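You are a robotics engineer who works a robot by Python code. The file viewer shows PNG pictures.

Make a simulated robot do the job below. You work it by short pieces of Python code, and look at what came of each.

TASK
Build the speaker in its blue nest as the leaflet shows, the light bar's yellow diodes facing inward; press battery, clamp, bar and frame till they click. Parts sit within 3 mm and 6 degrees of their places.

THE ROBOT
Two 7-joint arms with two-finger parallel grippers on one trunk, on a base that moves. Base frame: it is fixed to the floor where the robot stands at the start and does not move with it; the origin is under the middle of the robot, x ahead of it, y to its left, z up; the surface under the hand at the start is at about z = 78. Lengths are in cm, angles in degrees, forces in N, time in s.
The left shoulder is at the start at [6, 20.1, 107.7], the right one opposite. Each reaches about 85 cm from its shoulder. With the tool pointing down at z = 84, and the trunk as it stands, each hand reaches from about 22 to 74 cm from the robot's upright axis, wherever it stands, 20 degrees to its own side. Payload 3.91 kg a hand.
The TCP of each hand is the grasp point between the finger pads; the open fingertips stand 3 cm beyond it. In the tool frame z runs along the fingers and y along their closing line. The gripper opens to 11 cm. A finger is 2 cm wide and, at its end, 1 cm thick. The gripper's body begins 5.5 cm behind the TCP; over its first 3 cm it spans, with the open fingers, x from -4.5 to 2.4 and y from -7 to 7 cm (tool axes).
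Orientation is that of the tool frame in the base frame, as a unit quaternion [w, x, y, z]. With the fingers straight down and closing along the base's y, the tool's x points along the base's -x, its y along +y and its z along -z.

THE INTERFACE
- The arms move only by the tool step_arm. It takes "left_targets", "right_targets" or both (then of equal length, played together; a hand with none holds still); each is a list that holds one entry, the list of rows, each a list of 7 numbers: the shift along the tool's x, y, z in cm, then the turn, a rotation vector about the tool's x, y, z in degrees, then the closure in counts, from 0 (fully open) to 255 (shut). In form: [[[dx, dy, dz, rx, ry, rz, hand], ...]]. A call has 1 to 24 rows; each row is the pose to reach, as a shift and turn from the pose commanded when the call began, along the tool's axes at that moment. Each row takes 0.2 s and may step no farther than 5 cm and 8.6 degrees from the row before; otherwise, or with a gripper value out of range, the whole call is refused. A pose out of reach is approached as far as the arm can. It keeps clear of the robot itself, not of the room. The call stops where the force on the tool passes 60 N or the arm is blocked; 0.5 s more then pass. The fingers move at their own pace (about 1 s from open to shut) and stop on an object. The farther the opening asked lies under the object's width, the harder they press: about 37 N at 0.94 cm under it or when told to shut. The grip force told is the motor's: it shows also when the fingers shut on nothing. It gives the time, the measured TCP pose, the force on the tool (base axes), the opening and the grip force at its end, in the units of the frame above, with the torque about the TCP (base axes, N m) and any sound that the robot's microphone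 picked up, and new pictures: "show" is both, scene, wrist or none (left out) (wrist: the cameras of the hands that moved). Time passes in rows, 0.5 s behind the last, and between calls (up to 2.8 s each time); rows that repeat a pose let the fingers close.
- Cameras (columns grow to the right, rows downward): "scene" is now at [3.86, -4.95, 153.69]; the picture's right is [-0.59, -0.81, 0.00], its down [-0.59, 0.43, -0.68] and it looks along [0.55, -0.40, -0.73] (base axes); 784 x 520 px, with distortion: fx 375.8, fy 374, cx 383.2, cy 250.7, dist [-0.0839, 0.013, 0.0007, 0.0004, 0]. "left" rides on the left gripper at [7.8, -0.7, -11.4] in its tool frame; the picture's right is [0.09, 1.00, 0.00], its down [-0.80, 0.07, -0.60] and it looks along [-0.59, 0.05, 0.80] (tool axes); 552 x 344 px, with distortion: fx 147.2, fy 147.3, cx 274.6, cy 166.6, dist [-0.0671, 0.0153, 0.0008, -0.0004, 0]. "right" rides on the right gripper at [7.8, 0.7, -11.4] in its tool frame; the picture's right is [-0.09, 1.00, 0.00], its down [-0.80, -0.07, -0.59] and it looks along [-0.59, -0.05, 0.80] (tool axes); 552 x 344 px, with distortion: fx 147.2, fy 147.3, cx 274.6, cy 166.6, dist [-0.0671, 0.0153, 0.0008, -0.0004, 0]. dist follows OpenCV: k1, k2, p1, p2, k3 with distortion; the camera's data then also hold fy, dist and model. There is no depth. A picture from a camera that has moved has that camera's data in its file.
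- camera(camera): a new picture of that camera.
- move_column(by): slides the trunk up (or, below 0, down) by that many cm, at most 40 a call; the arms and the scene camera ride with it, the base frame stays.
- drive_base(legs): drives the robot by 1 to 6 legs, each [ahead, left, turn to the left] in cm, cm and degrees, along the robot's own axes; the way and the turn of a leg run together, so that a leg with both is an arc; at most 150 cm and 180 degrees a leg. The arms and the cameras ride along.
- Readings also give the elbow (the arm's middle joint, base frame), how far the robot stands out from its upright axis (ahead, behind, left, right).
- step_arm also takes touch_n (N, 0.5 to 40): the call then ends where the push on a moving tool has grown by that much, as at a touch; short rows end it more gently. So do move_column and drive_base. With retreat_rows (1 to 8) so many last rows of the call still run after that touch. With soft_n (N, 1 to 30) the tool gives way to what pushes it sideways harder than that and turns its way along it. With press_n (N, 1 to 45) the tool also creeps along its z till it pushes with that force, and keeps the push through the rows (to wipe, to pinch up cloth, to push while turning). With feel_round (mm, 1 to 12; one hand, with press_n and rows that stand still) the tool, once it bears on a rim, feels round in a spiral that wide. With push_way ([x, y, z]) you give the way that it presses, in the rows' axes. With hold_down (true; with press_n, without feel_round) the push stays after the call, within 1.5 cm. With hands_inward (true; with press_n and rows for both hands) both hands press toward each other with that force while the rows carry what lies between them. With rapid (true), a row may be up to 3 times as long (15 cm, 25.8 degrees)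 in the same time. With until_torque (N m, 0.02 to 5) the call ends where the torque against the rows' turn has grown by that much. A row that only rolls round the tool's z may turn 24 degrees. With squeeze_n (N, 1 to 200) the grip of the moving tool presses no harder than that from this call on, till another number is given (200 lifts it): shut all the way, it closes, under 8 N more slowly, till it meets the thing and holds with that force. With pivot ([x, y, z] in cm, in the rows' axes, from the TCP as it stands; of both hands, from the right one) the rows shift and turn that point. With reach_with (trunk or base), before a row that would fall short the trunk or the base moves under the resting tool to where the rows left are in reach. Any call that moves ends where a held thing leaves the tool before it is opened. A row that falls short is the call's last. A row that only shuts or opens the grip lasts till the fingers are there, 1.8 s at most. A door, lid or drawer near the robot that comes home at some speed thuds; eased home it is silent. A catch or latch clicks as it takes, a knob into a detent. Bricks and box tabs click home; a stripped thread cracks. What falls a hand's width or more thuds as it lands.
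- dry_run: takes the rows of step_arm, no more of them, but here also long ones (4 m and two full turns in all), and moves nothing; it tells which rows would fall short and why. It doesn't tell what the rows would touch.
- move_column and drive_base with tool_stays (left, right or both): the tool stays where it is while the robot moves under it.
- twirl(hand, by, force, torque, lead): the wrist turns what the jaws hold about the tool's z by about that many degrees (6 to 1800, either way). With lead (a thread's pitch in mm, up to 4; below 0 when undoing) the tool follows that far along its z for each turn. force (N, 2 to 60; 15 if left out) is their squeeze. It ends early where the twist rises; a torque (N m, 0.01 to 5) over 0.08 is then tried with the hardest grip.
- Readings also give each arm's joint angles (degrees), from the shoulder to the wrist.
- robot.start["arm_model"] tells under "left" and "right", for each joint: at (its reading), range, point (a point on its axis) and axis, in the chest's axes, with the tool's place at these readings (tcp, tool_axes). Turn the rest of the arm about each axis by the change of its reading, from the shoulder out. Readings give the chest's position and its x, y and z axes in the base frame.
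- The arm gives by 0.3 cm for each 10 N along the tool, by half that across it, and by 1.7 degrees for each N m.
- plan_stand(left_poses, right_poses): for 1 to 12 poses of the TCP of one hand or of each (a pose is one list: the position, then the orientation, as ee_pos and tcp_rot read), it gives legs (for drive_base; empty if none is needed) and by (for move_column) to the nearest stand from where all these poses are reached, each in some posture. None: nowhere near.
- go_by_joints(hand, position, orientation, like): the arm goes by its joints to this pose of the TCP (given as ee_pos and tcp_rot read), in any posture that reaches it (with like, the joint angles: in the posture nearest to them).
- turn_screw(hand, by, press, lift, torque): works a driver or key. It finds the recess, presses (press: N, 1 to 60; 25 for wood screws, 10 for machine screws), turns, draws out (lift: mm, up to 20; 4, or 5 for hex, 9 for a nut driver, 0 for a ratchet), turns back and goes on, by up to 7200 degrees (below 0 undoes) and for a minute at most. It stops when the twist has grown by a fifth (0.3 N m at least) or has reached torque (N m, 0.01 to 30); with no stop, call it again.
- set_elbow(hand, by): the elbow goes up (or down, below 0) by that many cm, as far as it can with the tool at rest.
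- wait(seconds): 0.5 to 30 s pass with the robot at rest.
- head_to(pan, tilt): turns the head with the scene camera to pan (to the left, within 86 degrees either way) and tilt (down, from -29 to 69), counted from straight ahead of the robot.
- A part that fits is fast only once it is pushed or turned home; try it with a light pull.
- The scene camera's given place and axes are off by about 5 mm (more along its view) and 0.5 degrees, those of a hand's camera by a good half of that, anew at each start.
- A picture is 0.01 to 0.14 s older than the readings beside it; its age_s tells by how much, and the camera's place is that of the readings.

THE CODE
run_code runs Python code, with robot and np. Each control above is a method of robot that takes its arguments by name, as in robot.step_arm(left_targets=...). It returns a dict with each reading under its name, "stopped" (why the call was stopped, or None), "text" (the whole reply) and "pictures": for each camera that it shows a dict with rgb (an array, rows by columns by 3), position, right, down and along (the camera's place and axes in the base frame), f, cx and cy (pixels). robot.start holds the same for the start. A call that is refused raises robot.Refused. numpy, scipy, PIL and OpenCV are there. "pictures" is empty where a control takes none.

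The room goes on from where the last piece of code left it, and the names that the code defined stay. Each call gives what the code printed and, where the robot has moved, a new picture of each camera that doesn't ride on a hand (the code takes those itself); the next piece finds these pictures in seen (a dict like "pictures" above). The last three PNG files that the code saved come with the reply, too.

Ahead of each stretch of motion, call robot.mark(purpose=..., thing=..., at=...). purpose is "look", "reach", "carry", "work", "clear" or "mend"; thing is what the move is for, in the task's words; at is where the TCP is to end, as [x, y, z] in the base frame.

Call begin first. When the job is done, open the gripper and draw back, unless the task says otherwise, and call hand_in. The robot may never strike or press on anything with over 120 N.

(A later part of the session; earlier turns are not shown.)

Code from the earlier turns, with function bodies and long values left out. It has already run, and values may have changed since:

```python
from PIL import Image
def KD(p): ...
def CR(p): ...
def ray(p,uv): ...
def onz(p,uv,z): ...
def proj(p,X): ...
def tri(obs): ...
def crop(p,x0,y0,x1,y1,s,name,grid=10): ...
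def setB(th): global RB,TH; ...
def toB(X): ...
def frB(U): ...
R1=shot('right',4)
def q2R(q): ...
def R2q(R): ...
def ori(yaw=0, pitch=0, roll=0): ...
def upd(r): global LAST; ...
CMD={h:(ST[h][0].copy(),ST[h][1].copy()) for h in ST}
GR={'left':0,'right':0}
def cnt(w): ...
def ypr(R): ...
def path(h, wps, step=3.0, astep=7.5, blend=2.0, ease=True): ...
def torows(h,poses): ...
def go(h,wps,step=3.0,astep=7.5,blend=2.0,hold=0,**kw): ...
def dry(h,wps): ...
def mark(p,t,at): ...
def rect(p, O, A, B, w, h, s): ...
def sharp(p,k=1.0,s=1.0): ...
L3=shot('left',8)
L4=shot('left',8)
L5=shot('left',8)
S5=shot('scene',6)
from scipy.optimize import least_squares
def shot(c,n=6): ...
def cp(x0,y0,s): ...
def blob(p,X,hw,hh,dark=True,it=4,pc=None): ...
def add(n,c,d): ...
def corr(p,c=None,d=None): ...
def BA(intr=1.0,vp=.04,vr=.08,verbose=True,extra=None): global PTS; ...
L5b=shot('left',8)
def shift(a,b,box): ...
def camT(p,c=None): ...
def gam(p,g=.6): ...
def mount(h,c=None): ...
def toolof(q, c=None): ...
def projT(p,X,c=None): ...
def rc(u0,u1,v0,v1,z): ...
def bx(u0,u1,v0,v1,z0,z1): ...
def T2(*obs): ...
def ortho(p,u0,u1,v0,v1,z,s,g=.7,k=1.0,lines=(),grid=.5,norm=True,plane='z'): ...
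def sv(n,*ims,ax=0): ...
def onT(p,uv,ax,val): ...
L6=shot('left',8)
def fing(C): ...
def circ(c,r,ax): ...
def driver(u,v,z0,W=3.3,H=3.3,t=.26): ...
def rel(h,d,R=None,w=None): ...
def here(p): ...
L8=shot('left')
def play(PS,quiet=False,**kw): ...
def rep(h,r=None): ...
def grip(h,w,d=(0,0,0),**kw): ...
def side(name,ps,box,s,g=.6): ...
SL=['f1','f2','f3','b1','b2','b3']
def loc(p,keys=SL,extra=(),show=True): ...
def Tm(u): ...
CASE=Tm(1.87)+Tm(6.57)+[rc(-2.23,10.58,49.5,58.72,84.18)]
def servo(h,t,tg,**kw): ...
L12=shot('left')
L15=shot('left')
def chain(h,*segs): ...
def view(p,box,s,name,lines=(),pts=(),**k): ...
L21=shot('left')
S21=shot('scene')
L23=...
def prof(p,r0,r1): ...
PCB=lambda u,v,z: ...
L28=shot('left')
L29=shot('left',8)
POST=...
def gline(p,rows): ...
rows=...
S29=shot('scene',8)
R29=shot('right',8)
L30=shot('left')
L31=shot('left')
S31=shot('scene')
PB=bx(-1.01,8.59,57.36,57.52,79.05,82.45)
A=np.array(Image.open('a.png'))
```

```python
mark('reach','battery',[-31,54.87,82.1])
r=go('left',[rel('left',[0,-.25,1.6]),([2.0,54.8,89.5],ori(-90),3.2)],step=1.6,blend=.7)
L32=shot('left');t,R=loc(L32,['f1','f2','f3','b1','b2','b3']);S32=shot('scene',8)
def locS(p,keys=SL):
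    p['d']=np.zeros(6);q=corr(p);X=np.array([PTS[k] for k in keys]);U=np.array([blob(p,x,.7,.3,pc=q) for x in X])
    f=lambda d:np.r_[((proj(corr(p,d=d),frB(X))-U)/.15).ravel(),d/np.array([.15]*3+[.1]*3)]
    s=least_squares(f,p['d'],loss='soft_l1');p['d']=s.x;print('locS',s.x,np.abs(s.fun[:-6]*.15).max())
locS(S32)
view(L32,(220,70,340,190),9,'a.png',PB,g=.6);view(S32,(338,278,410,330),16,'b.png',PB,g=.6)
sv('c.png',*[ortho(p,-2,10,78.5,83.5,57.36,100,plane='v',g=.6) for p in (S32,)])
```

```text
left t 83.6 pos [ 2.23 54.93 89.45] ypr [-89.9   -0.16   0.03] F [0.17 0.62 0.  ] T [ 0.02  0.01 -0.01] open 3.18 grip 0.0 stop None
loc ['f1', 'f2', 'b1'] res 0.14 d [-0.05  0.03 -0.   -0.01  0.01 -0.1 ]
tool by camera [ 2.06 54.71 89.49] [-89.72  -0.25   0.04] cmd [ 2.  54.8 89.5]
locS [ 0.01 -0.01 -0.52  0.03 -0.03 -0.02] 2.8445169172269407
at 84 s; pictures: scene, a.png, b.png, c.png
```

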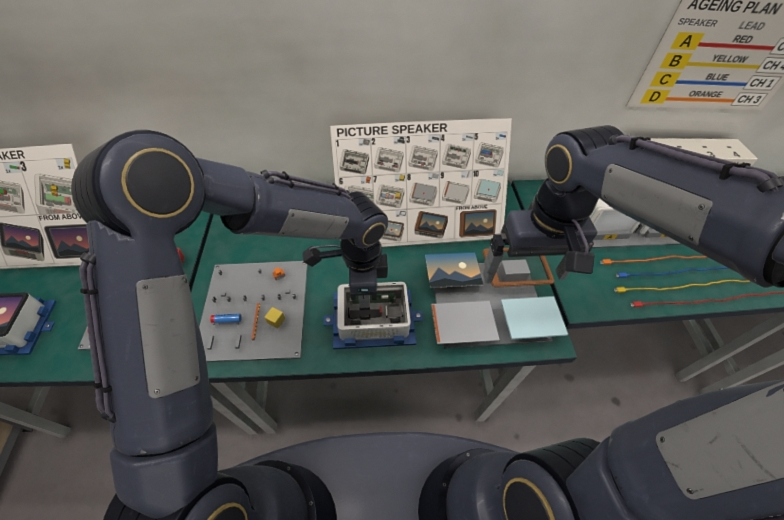

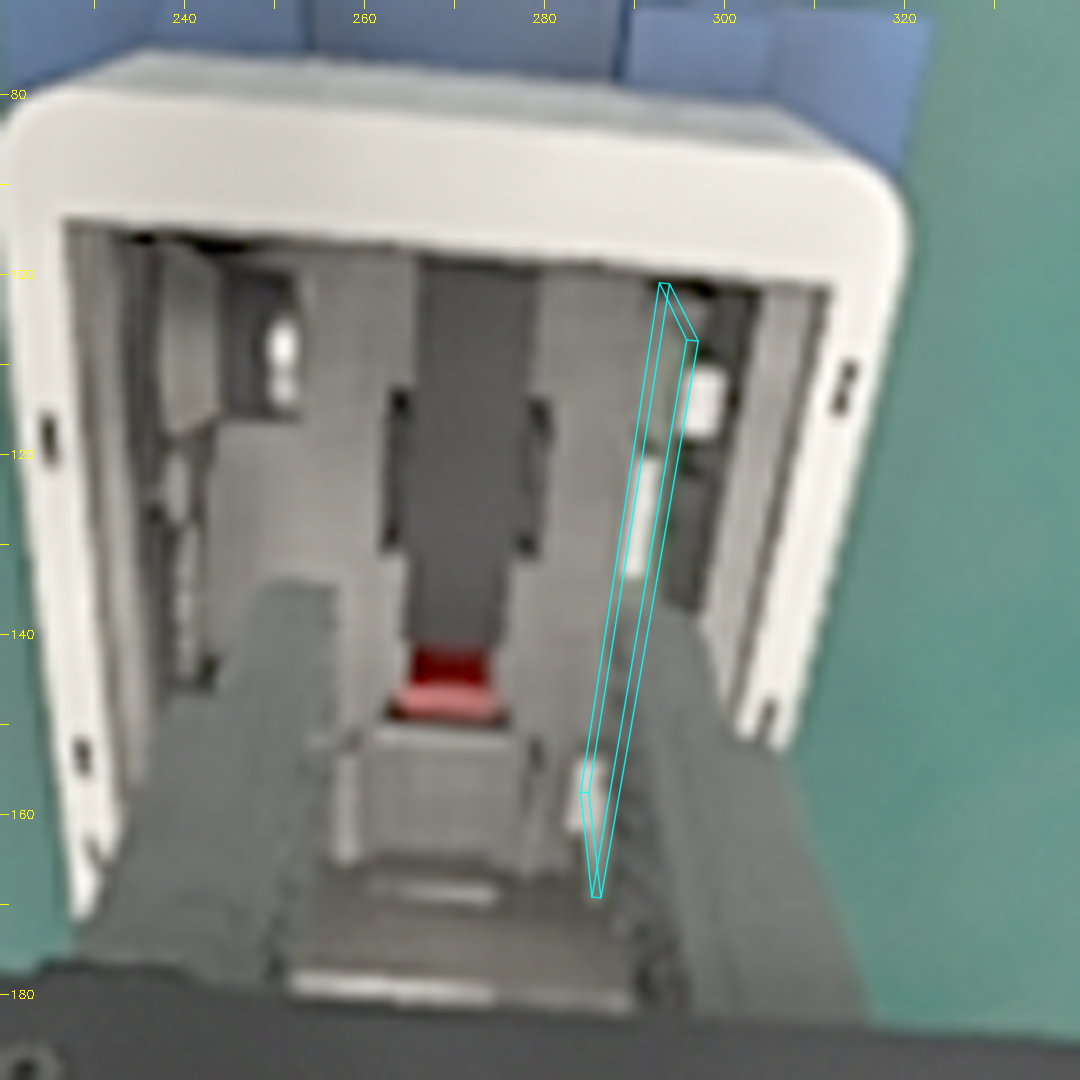

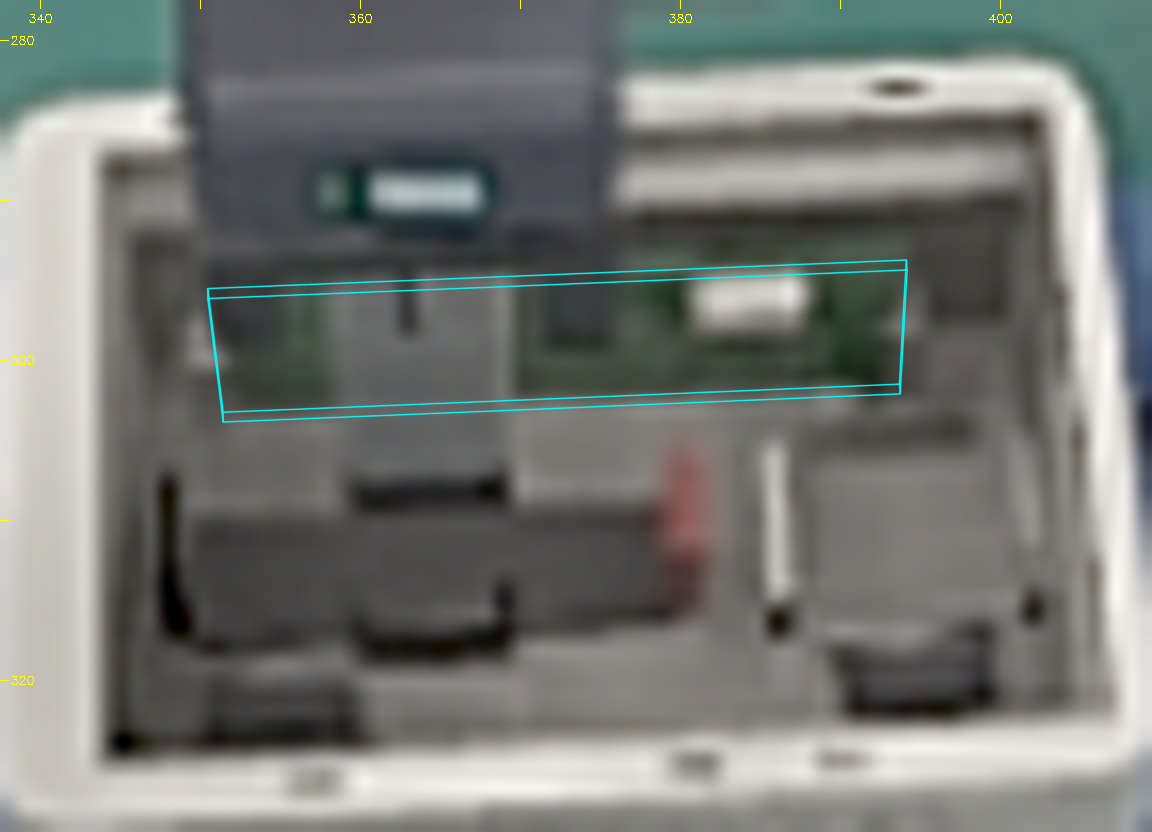

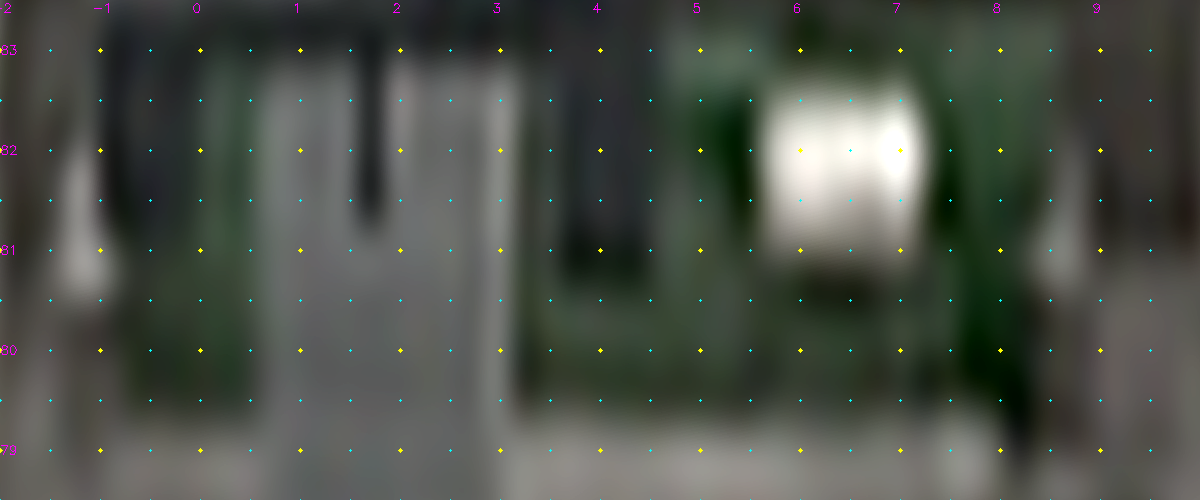

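```python
r=go('left',[([-14,54.8,89.5],),([-30.95,54.88,87],),([-30.95,54.88,83.8],)],step=3.8,blend=3,hold=1)
L33=shot('left');t,R=here(L33);S33=shot('scene',8);locS(S33)
def batt(u,v,z): return [circ([u-3.25,v,z],.9,0),circ([u+3.25,v,z],.9,0),[[u-3.25,v-.9,z],[u+3.25,v-.9,z]],[[u-3.25,v+.9,z],[u+3.25,v+.9,z]]]
view(L33,(225,100,325,190),10,'a.png',batt(-28.68,54.87,79.35),g=.6)
sv('c.png',*[ortho(p,-2,10,78,83.5,57.4,100,plane='v',g=.6) for p in (S33,S5)])
```

```text
left t 86.8 pos [-30.94  54.88  83.84] ypr [-89.9    0.03   0.16] F [-0.03 -0.45  0.1 ] T [0.02 0.01 0.  ] open 3.18 grip 0.0 stop None
tool by camera [-30.9   54.83  83.7 ] [-89.78  -0.12   0.19] cmd [-30.95  54.88  83.8 ]
locS [ 0.02  0.04 -0.18  0.04  0.03  0.02] 3.4164232190138364
at 87 s; pictures: scene, a.png, c.png
```

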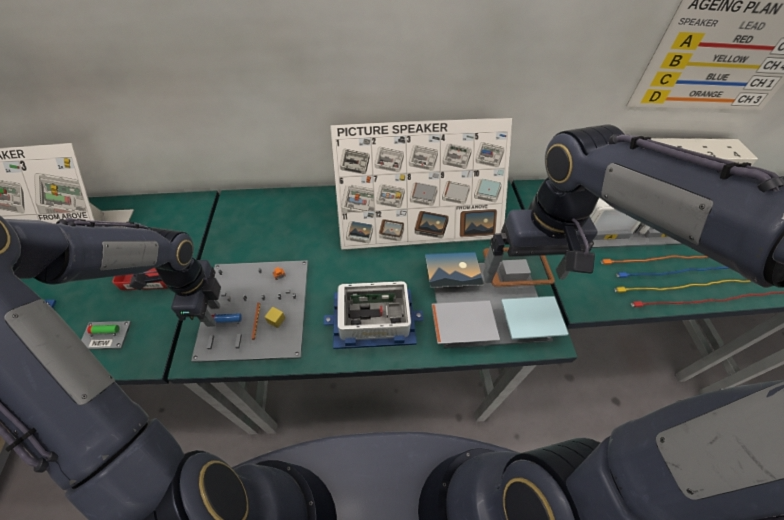

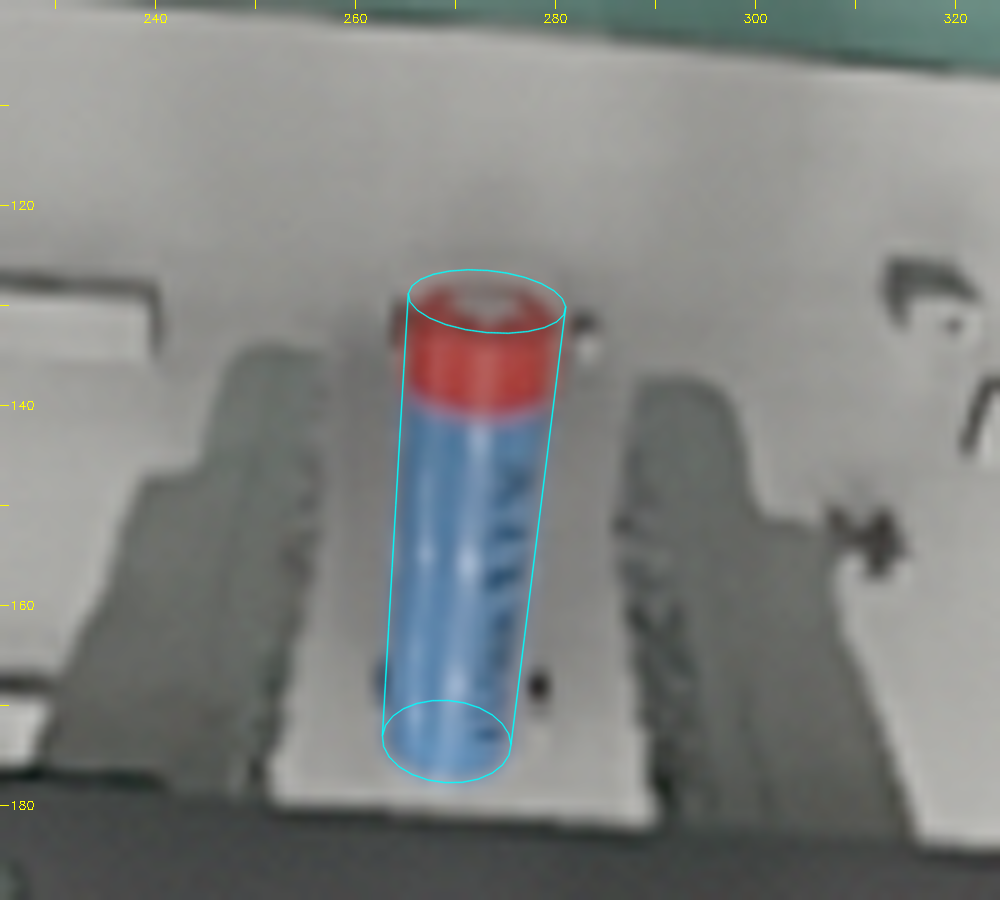

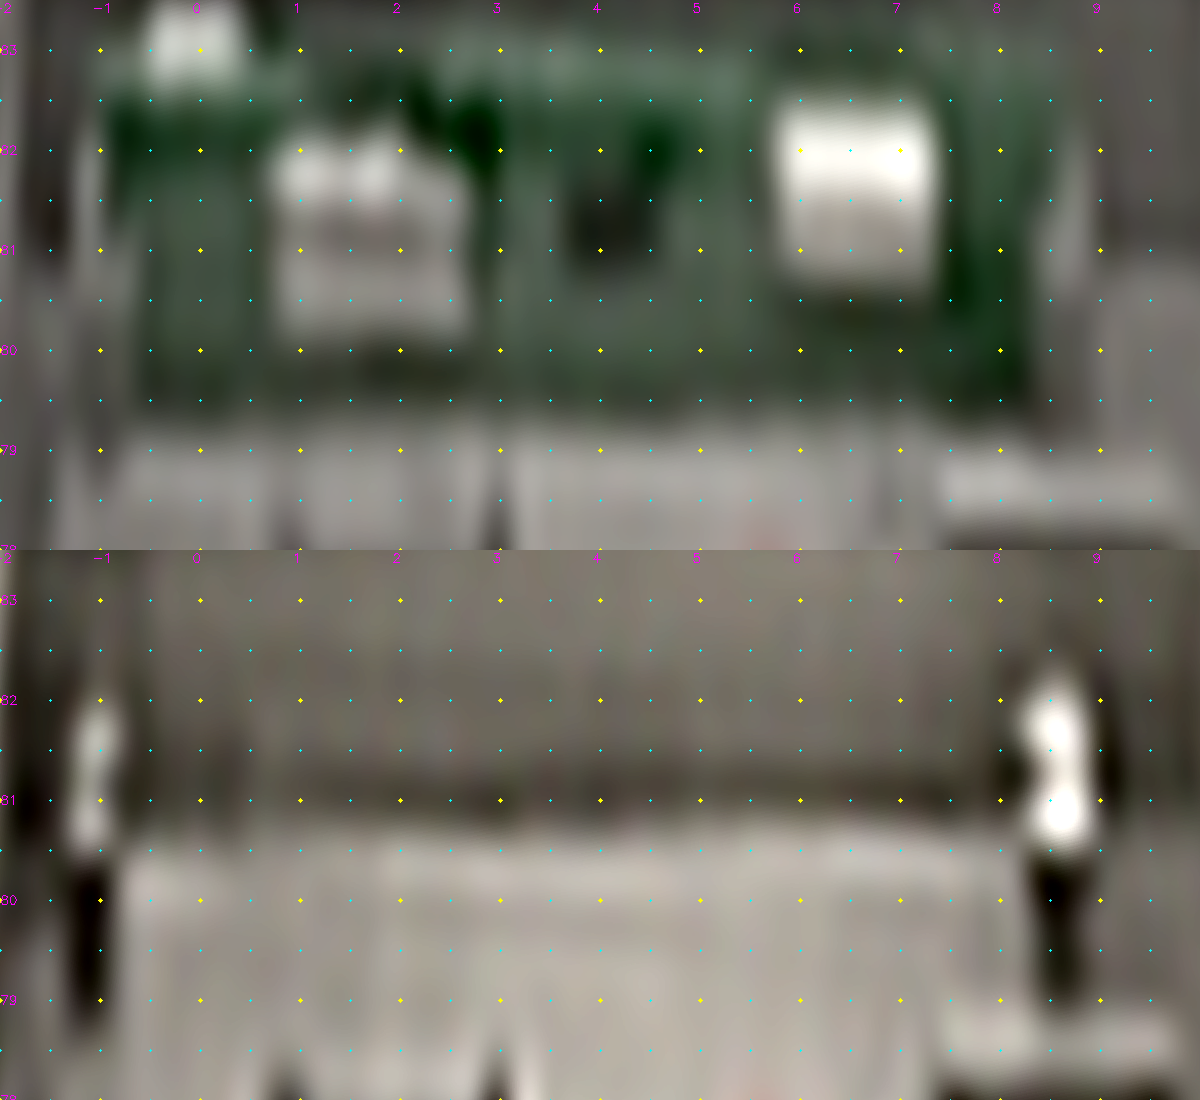

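```python
r=go('left',[([-30.97,54.88,82.13],None,2.6)],step=.45,touch_n=3)
r=grip('left',0,squeeze_n=200)
L34=shot('left');tg_,R=here(L34)
view(L34,(235,110,315,190),10,'a.png',batt(-28.62,54.87,79.35),g=.6)
if 1.5<r['left_opening']<1.95:
    mark('carry','battery',[4.3,54.55,83.3])
    wps=[([-30.9,54.88,86.5],),([-24,54.8,90.5],ori(-55)),([0,54.55,91],ori(75)),([4.3,54.55,90.3],ori(90.2)),([4.3,54.55,86.5],)]
    dry('left',wps)
    ps=chain('left',(wps,dict(step=2.4,astep=8.4,blend=2)),([([4.3,54.55,85.3],)],dict(step=.45)))
    r=play({'left':ps})
    L35=shot('left',8);t,R=loc(L35,['f2','f3','b2','b3'])
    CRA=[rc(5.27,5.75,53.76,55.36,81.2),rc(-1.75,-1.27,53.75,55.33,81.2),rc(.9,3.1,53.25,53.6,80.55),rc(.9,3.1,55.5,55.85,80.55)]
    view(L35,(195,50,355,190),8,'b.png',CASE+CRA,pts=list(PTS.values()),g=.6)
```

```text
left t 88.1 pos [-30.81  54.9   82.31] ypr [-89.9    0.19   0.13] F [-0.66  0.26  1.3 ] T [0.04 0.01 0.01] open 2.61 grip 0.3 stop None
left t 88.7 pos [-30.88  55.1   82.29] ypr [-89.9    0.19   0.13] F [0.24 3.26 1.8 ] T [-0.05 -0.01  0.01] open 2.32 grip 37.4 stop None
   >> left_mean force: [2.19, -0.88, 1.59]
   >> right_mean force: [0.11, 0.34, 0.07]
tool by camera [-30.89  55.15  82.16] [-89.93  -0.1    0.22] cmd [-30.97  54.88  82.13]
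at 89 s; pictures: scene, a.png
```

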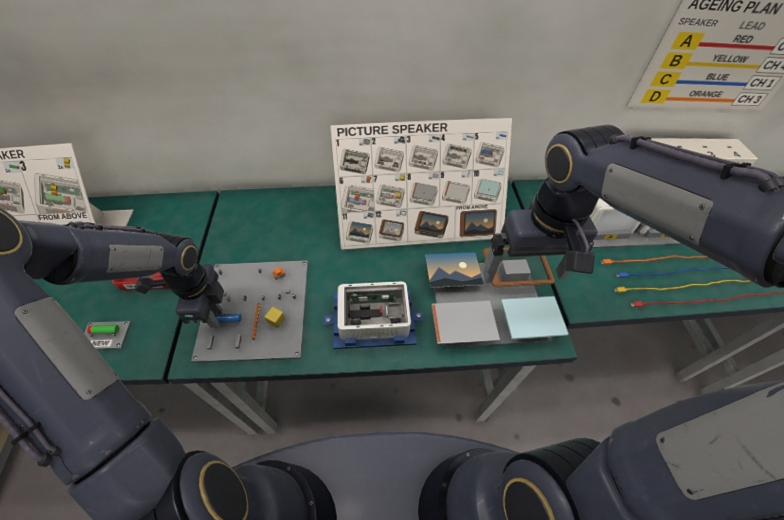

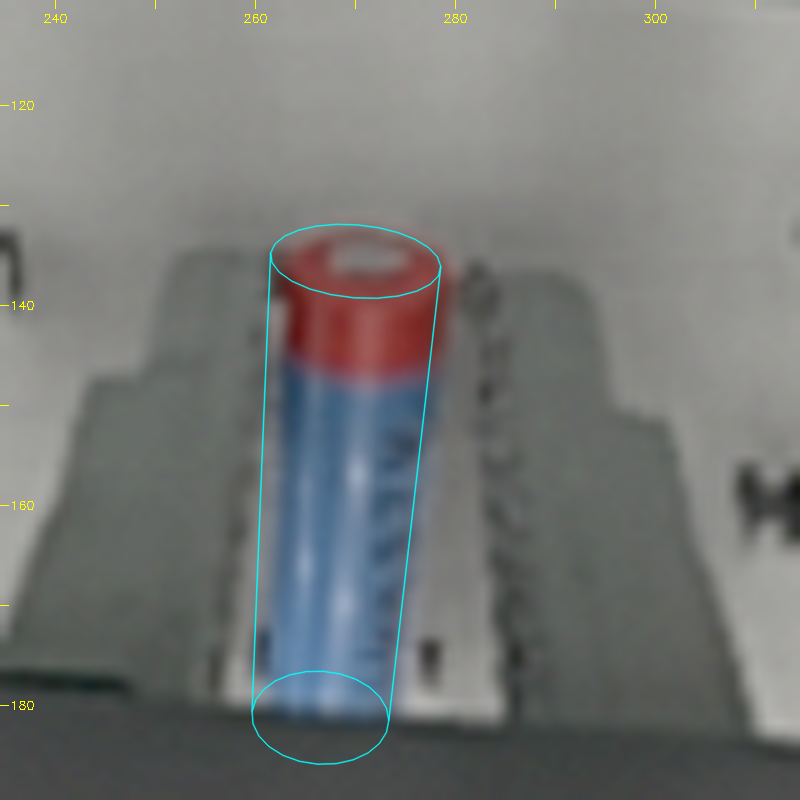

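```python
mark('mend','battery',[-28.62,54.88,82.1])
ps=[(CMD['left'][0]+[0,0,.05],CMD['left'][1],cnt(3.4))]*3
GR['left']=cnt(3.4)
ps+=path('left',[([-28.65,54.9,82.1],)],step=.8)
r=play({'left':ps},touch_n=6)
r=grip('left',0,squeeze_n=200)
L34=shot('left');tg_,R=here(L34)
view(L34,(235,100,315,190),10,'a.png',batt(-28.62,54.87,79.35),g=.6)
```

```text
left t 91.2 pos [-28.64  54.94  82.15] ypr [-89.9   -0.03   0.25] F [ 0.66 -0.26  0.  ] T [ 0.03  0.05 -0.03] open 3.43 grip 0.0 stop None
left t 91.9 pos [-28.5   54.95  82.1 ] ypr [-89.96   0.07   0.32] F [ 0.08 -0.18  0.7 ] T [-0.02  0.01  0.01] open 1.65 grip 37.1 stop None
   >> left_mean force: [-0.08, 0.04, 0.02]
   >> right_mean force: [-0.12, -0.08, -0.14]
tool by camera [-28.73  54.92  81.93] [-89.89  -0.17   0.35] cmd [-28.65  54.9   82.1 ]
at 92 s; pictures: scene, a.png
```

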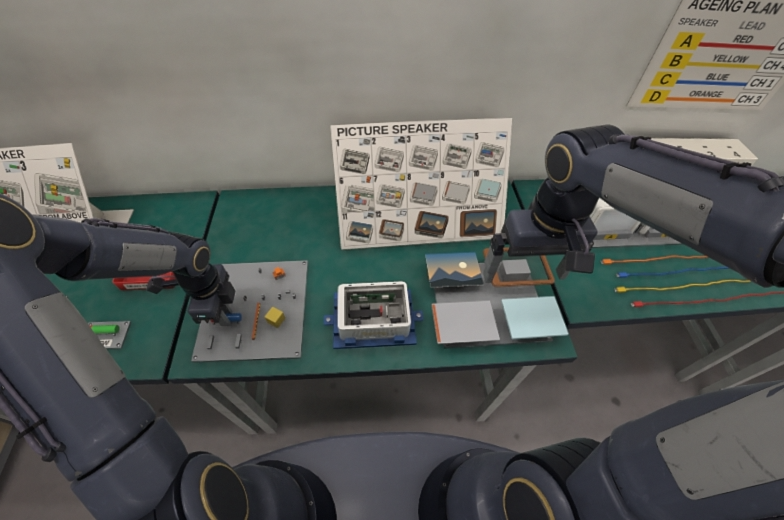

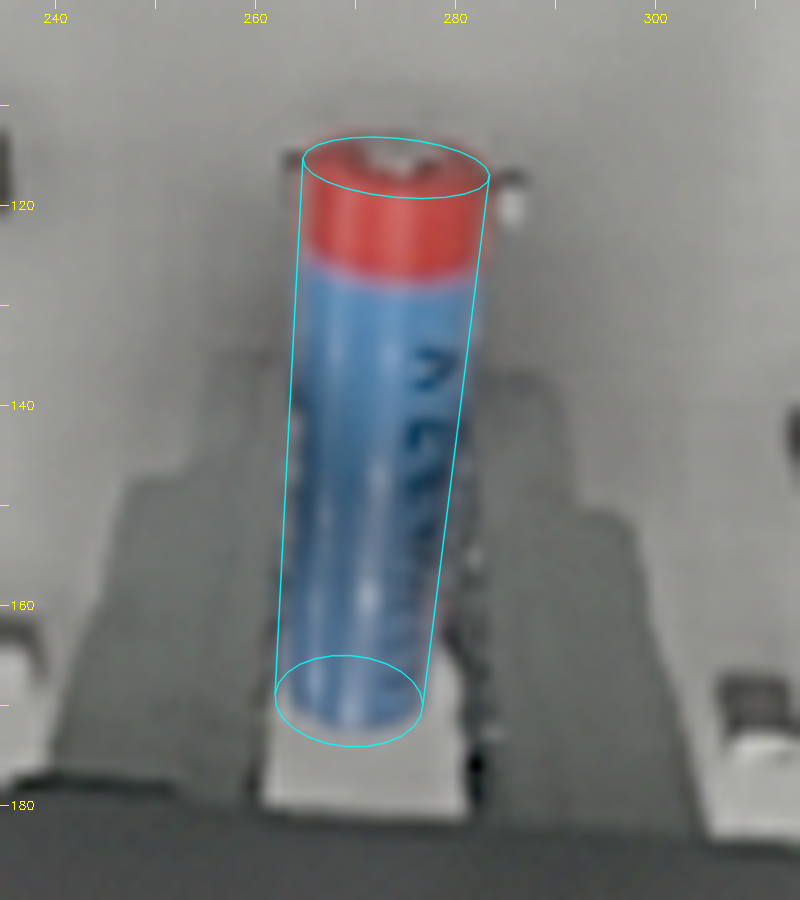

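```python
mark('carry','battery',[2.0,54.55,84.0])
wps=[([-28.6,54.9,86.5],),([-23,54.8,90],ori(-62)),([-1,54.55,90.5],ori(78)),([2.0,54.55,89.5],ori(90.2)),([2.0,54.55,86.4],)]
dry('left',wps)
ps=chain('left',(wps,dict(step=2.4,astep=8.4,blend=2)),([([2.0,54.55,85.25],)],dict(step=.45)))
r=play({'left':ps})
L35=shot('left',8);t,R=loc(L35,['f2','f3','b2','b3','f1'])
CRA=[rc(5.27,5.75,53.76,55.36,81.2),rc(-1.75,-1.27,53.75,55.33,81.2),rc(.9,3.1,53.25,53.6,80.55),rc(.9,3.1,55.5,55.85,80.55)]
view(L35,(185,20,365,190),7,'b.png',CASE+CRA,pts=list(PTS.values()),g=.6)
view(L35,(245,95,305,185),12,'a.png',batt(0,0,2.7),tool=True,g=.6)
```

```text
left hand would fall short: row 10 (row 10: joint 7 at its end (1 is at the shoulder); short by 0.3 cm and 20.0 degrees; another posture of the arm reaches the last pose; with reach_with the robot looks for a place from which the rows are in reach)
left t 99.2 pos [ 2.14 54.54 85.26] ypr [90.1   0.13  0.22] F [-0.45  0.03 -0.1 ] T [0.03 0.02 0.  ] open 1.65 grip 37.5 stop None
loc ['f2', 'f3', 'b2', 'b3', 'f1'] res 0.32 d [ 0.15  0.07  0.04  0.   -0.03  0.01]
tool by camera [ 2.14 54.45 85.17] [90.05  0.01  0.34] cmd [ 2.   54.55 85.25]
at 99 s; pictures: scene, b.png, a.png
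```

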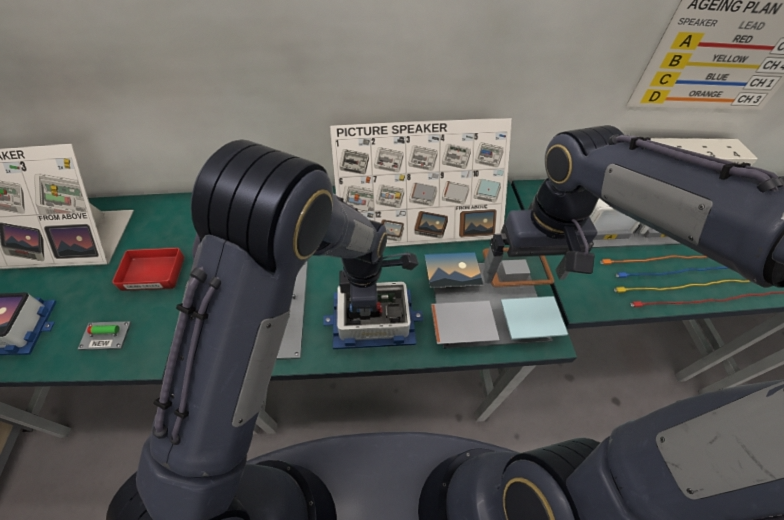

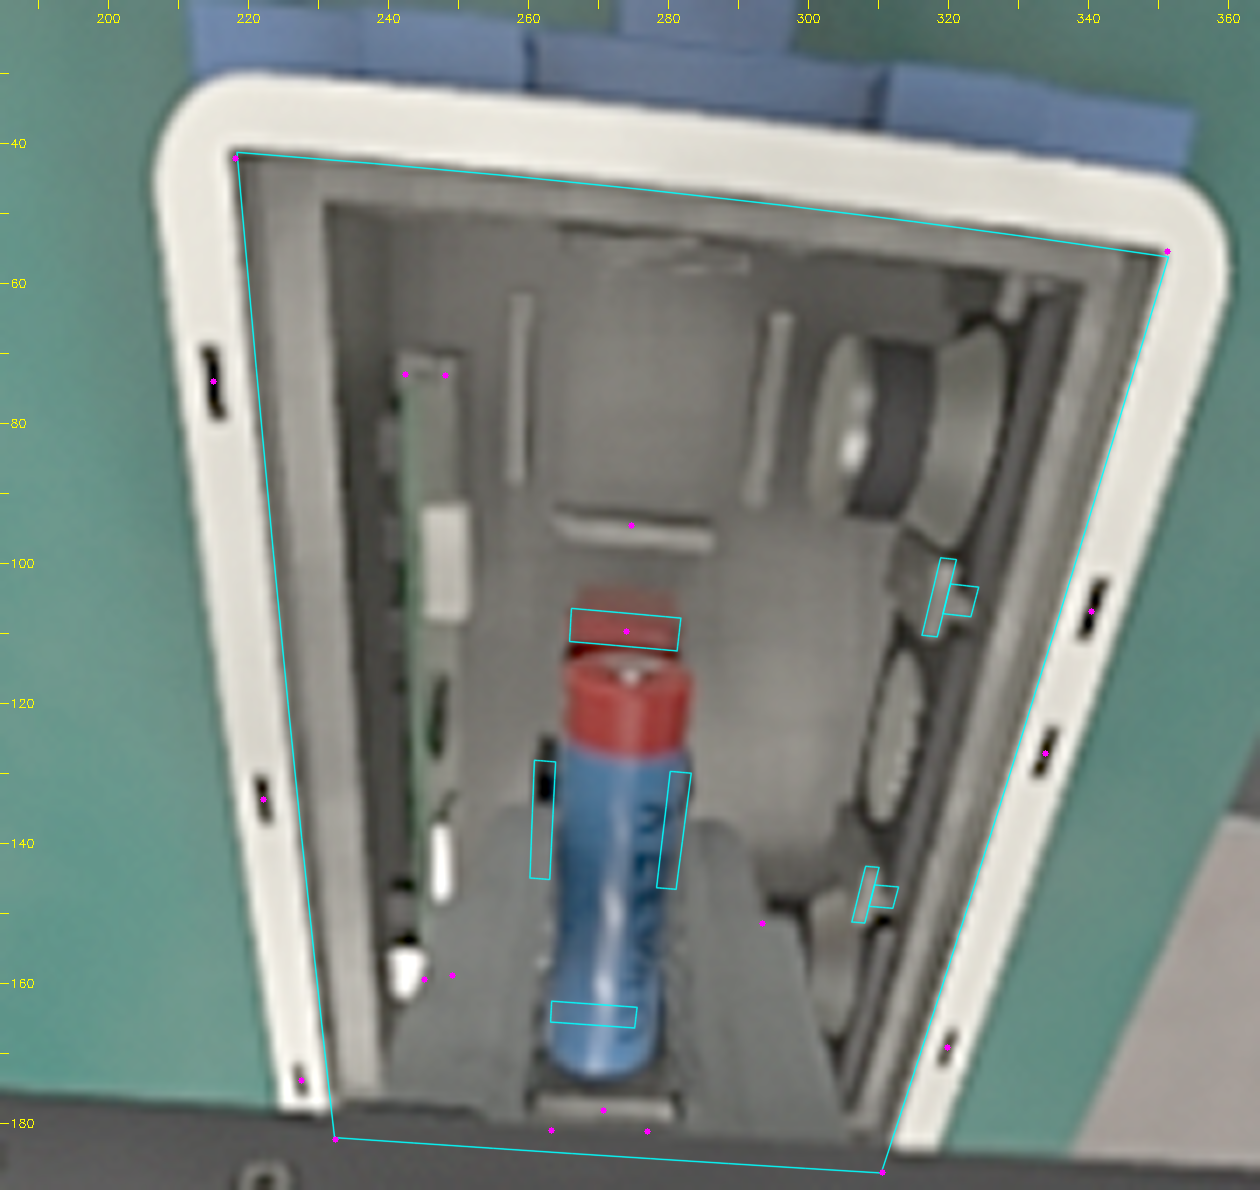

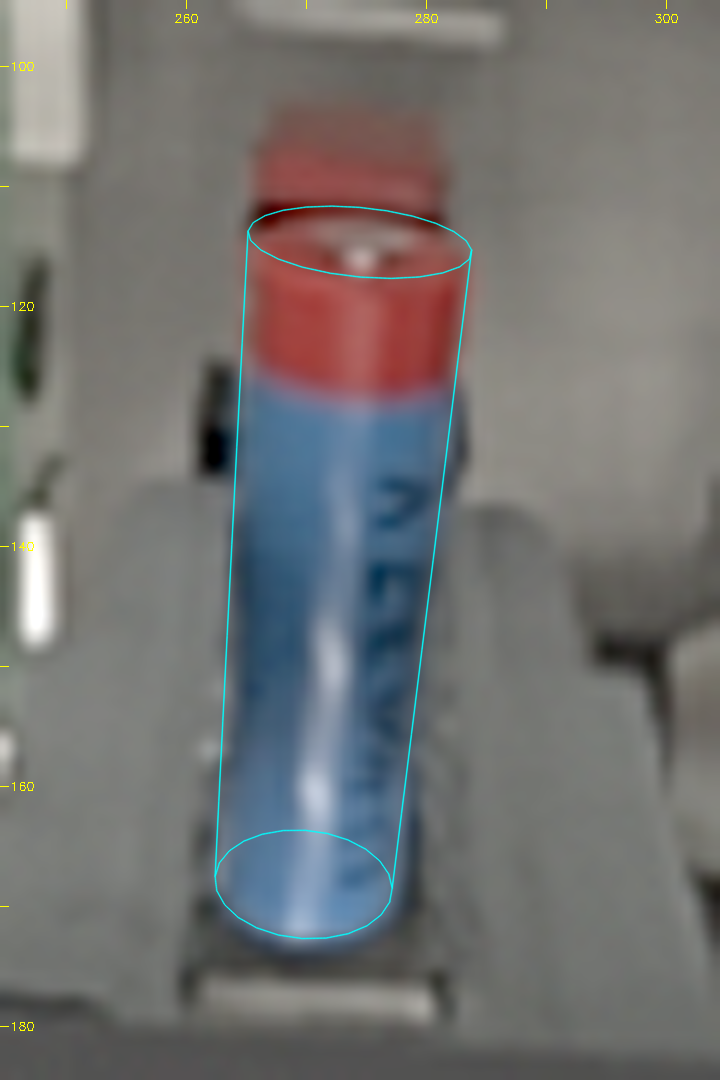

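```python
r=go('left',[([1.95,54.61,85.0],),([1.95,54.61,83.4],)],step=.13,blend=.1,touch_n=2.5)
L36=shot('left');t,R=loc(L36,['f2','f3','b2','b3'])
view(L36,(245,95,305,185),12,'a.png',CRA,g=.6)
```

```text
left t 102.1 pos [ 2.03 54.57 84.15] ypr [90.1   0.13  0.22] F [-0.26  0.11 -1.3 ] T [-0.02  0.04 -0.02] open 1.65 grip 37.2 stop stopped in row 12 (left hand): the force on the tool changed by as much as was asked; the commanded pose now lies on the row's line, as far along as the tool got
loc ['f2', 'f3', 'b2', 'b3'] res 0.11 d [ 0.02  0.12  0.04 -0.01 -0.02  0.13]
tool by camera [ 1.91 54.54 84.  ] [89.97 -0.03  0.2 ] cmd [ 1.95 54.61 84.15]
at 102 s; pictures: scene, a.png
```

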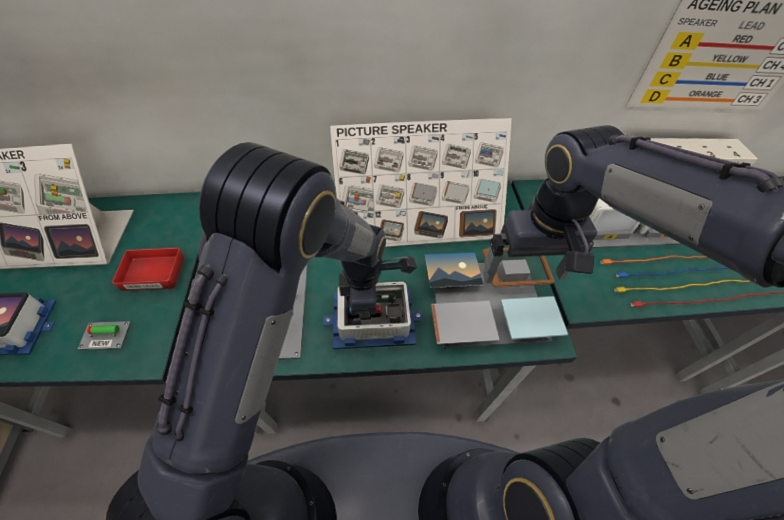

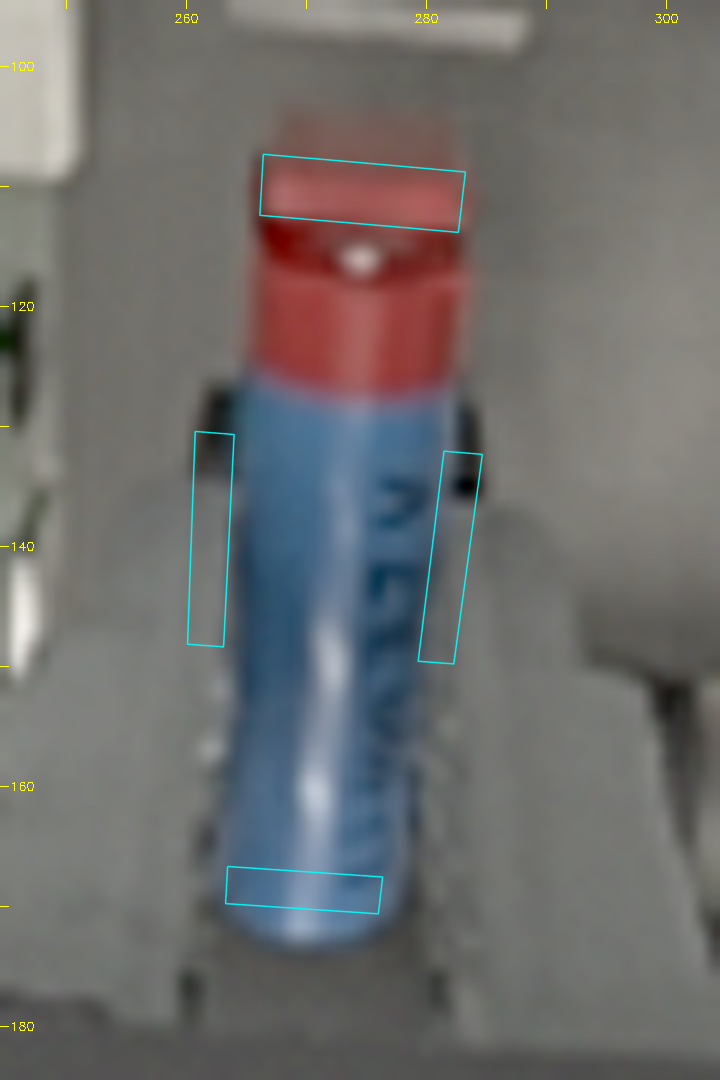

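```python
mark('work','battery',[2,54.55,84.3])
p0,R0c=CMD['left']
r=play({'left':[(p0+[0,0,.05],R0c,cnt(2.4))]*3+[(p0+[0,0,.6],R0c,cnt(2.4)),(p0+[0.03,0,1.3],R0c,cnt(2.4))]})
L37=shot('left');t,R=loc(L37,['f2','f3','b2','b3'])
view(L37,(245,95,305,185),12,'a.png',batt(1.97,54.55,80.5),g=.6)
```

```text
left t 104.0 pos [ 2.06 54.64 85.54] ypr [90.1   0.13  0.22] F [0.77 0.98 0.4 ] T [ 0.01  0.01 -0.01] open 2.46 grip 0.0 stop None
loc ['f2', 'f3', 'b2', 'b3'] res 0.16 d [ 0.11  0.11  0.04 -0.03 -0.04  0.06]
tool by camera [ 1.98 54.51 85.34] [90.04  0.01  0.2 ] cmd [ 1.98 54.61 85.45]
at 104 s; pictures: scene, a.png
```

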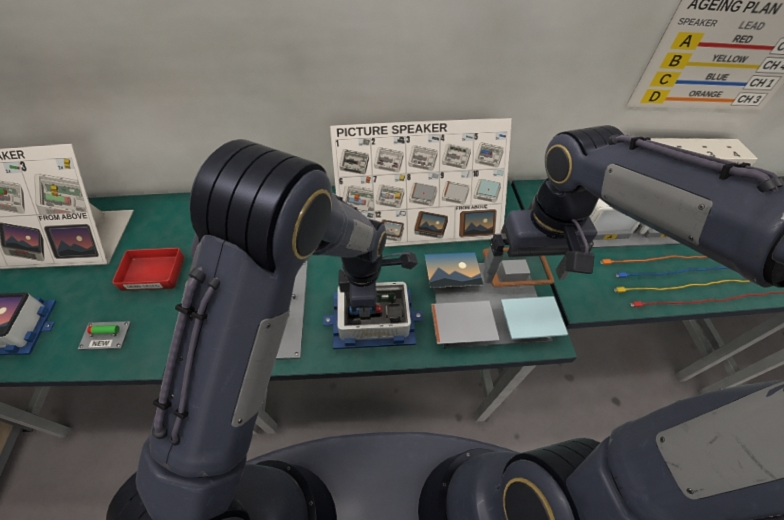

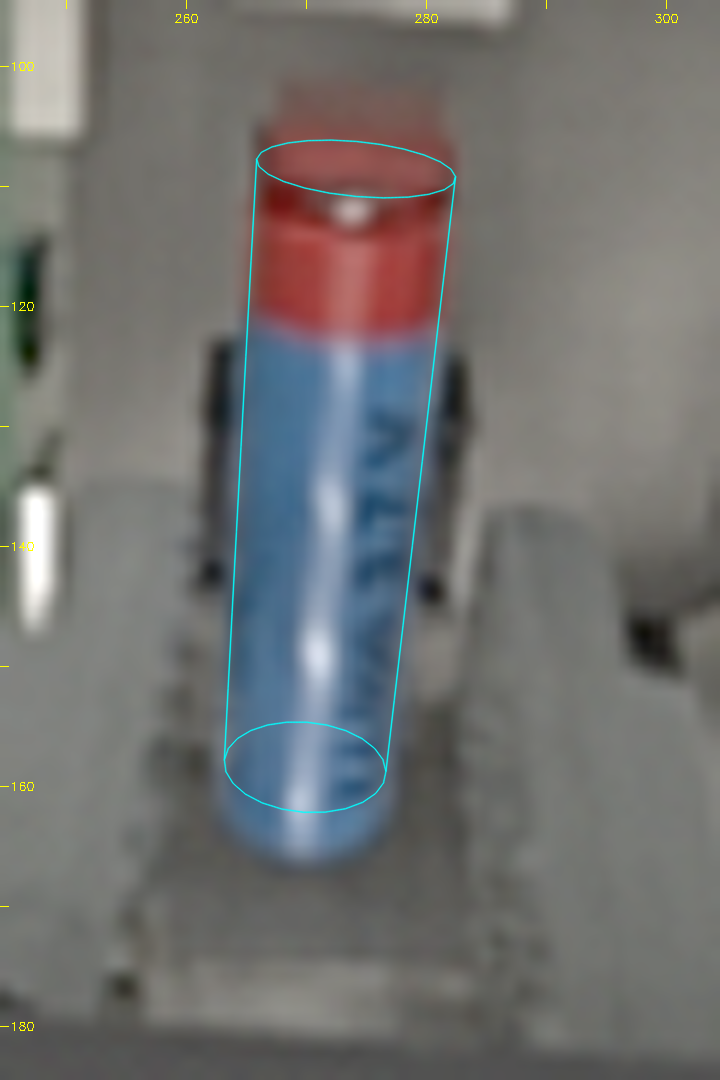

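```python
r=grip('left',0,quiet=True)
r=go('left',[([2.0,54.6,84.0],)],step=.12,touch_n=18)
L38=shot('left');t,R=loc(L38,['f2','f3','b2','b3'])
view(L38,(245,95,305,185),12,'a.png',batt(1.97,54.55,80.5),g=.6)
```

```text
left t 107.9 pos [ 2.12 54.73 84.46] ypr [90.1   0.19  0.13] F [-1.51 -2.06 16.5 ] T [-0.04  0.02  0.06] open 0.0 grip 25.5 stop None
   >> heard: snap
loc ['f2', 'f3', 'b2', 'b3'] res 0.19 d [ 0.19  0.05  0.04 -0.02 -0.04  0.11]
tool by camera [ 2.02 54.51 84.42] [90.01 -0.01  0.19] cmd [ 2.  54.6 84. ]
at 108 s; pictures: scene, a.png
```

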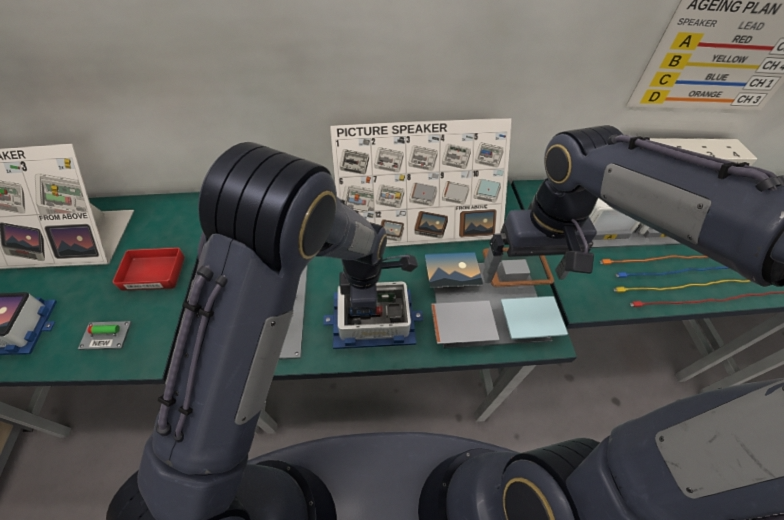

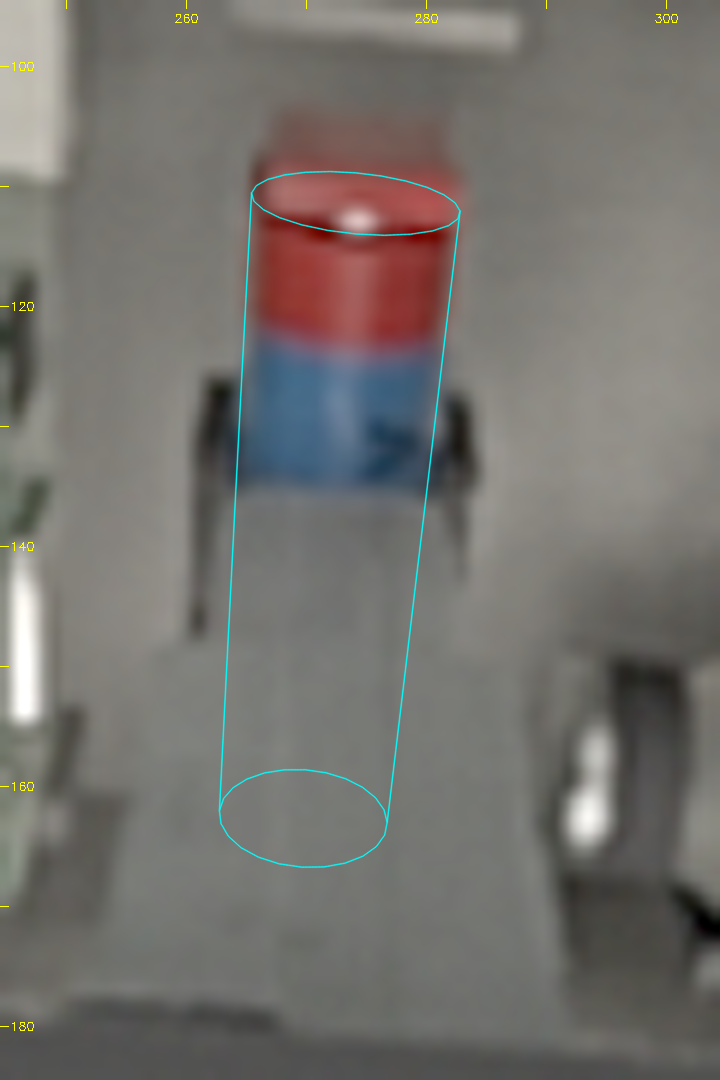

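```python
def zoom(p,X,hw,s,g=.8,lines=()):
    uv=proj(corr(p),frB(X));x0,y0=int(uv[0]-hw),int(uv[1]-hw)
    view(p,(x0,y0,x0+2*hw,y0+2*hw),s,'tmp.jpg',lines,g=g);print((max(x0,0),max(y0,0),s),end=' ');return np.array(Image.open('tmp.jpg'))
X=[-18,66,79.5]
sv('a.png',np.concatenate([zoom(p,X,16,16) for p in (L5b,L6,L8)],1),np.concatenate([zoom(p,X,16,16) for p in (L21,S33,R1)],1))
```

```text
(260, 129, 16) (308, 101, 16) (307, 106, 16) (294, 154, 16) (263, 257, 16) (406, 136, 16)
at 108 s; pictures: a.png
```

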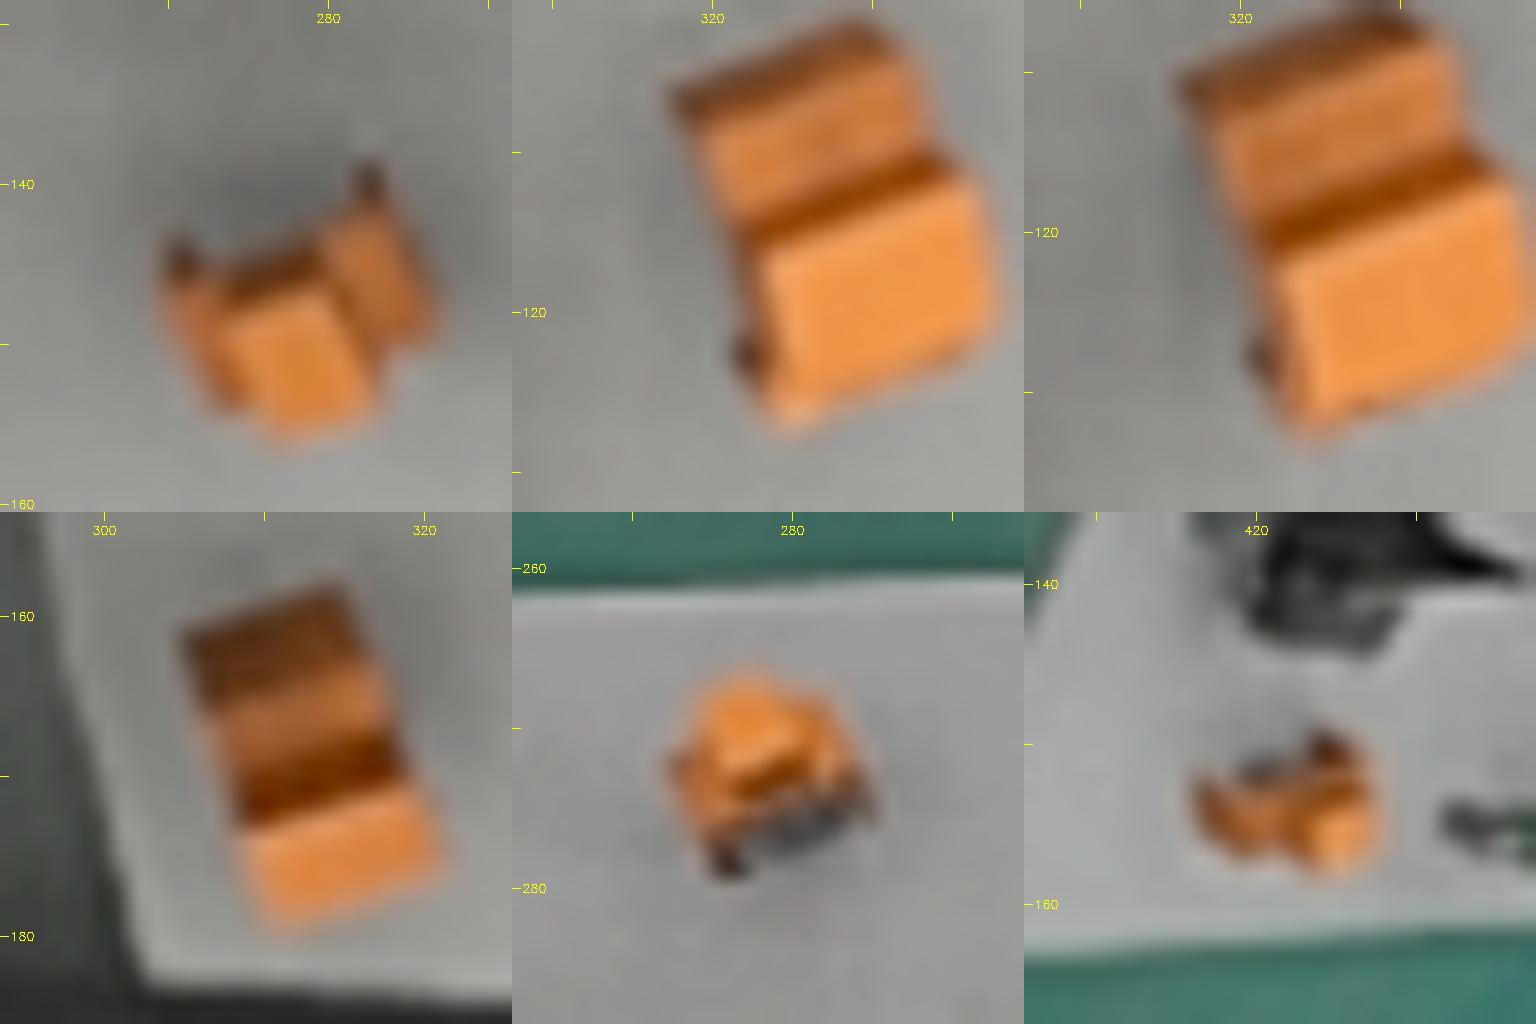

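```python
a=cp(260,129,16);b=cp(308-32,101,16);c=cp(294,154-32,16)
K=[]
for n,A,B,C in [('top FL',(322,290),(760,258),(238,836)),('top FR',(222,325),(787,436),(275,942)),('top BR',(280,455),(1003,352),(458,880)),('top BL',(388,415),(972,176),(414,780)),('foot FL',(380,158),(662,92),(175,635))]:
    X,e=T2((L5b,a(*A)),(L6,b(*B)));X2,e2=T2((L6,b(*B)),(L21,c(*C)));print(n,X,e,X2,e2, toB(onz(corr(L6),b(*B),80.5)));K.append(X)
K=np.array(K);print(K[:4].mean(0))
sv('a.png',*[ortho(p,-20.5,-15.5,63.5,68.5,80.5,100) for p in (L5b,L6,L8)],ax=1)
```

```text
top FL [-18.44  65.39  80.77] 0.3 [-18.52  65.28  80.99] 0.1 [-18.38  65.44  80.5 ]
top FR [-17.42  65.6   81.42] 0.4 [-17.15  65.96  80.77] 0.3 [-17.06  66.02  80.5 ]
top BR [-18.15  67.07  81.31] 0.2 [-17.91  67.48  80.62] 0.5 [-17.87  67.48  80.5 ]
top BL [-19.23  66.65  80.97] 0.2 [-19.24  66.65  80.95] 0.2 [-19.13  66.82  80.5 ]
foot FL [-19.05  64.99  78.64] 0.1 [-19.09  64.96  78.78] 0.2 [-19.48  64.42  80.5 ]
[-18.31  66.17  81.12]
at 108 s; pictures: a.png
```

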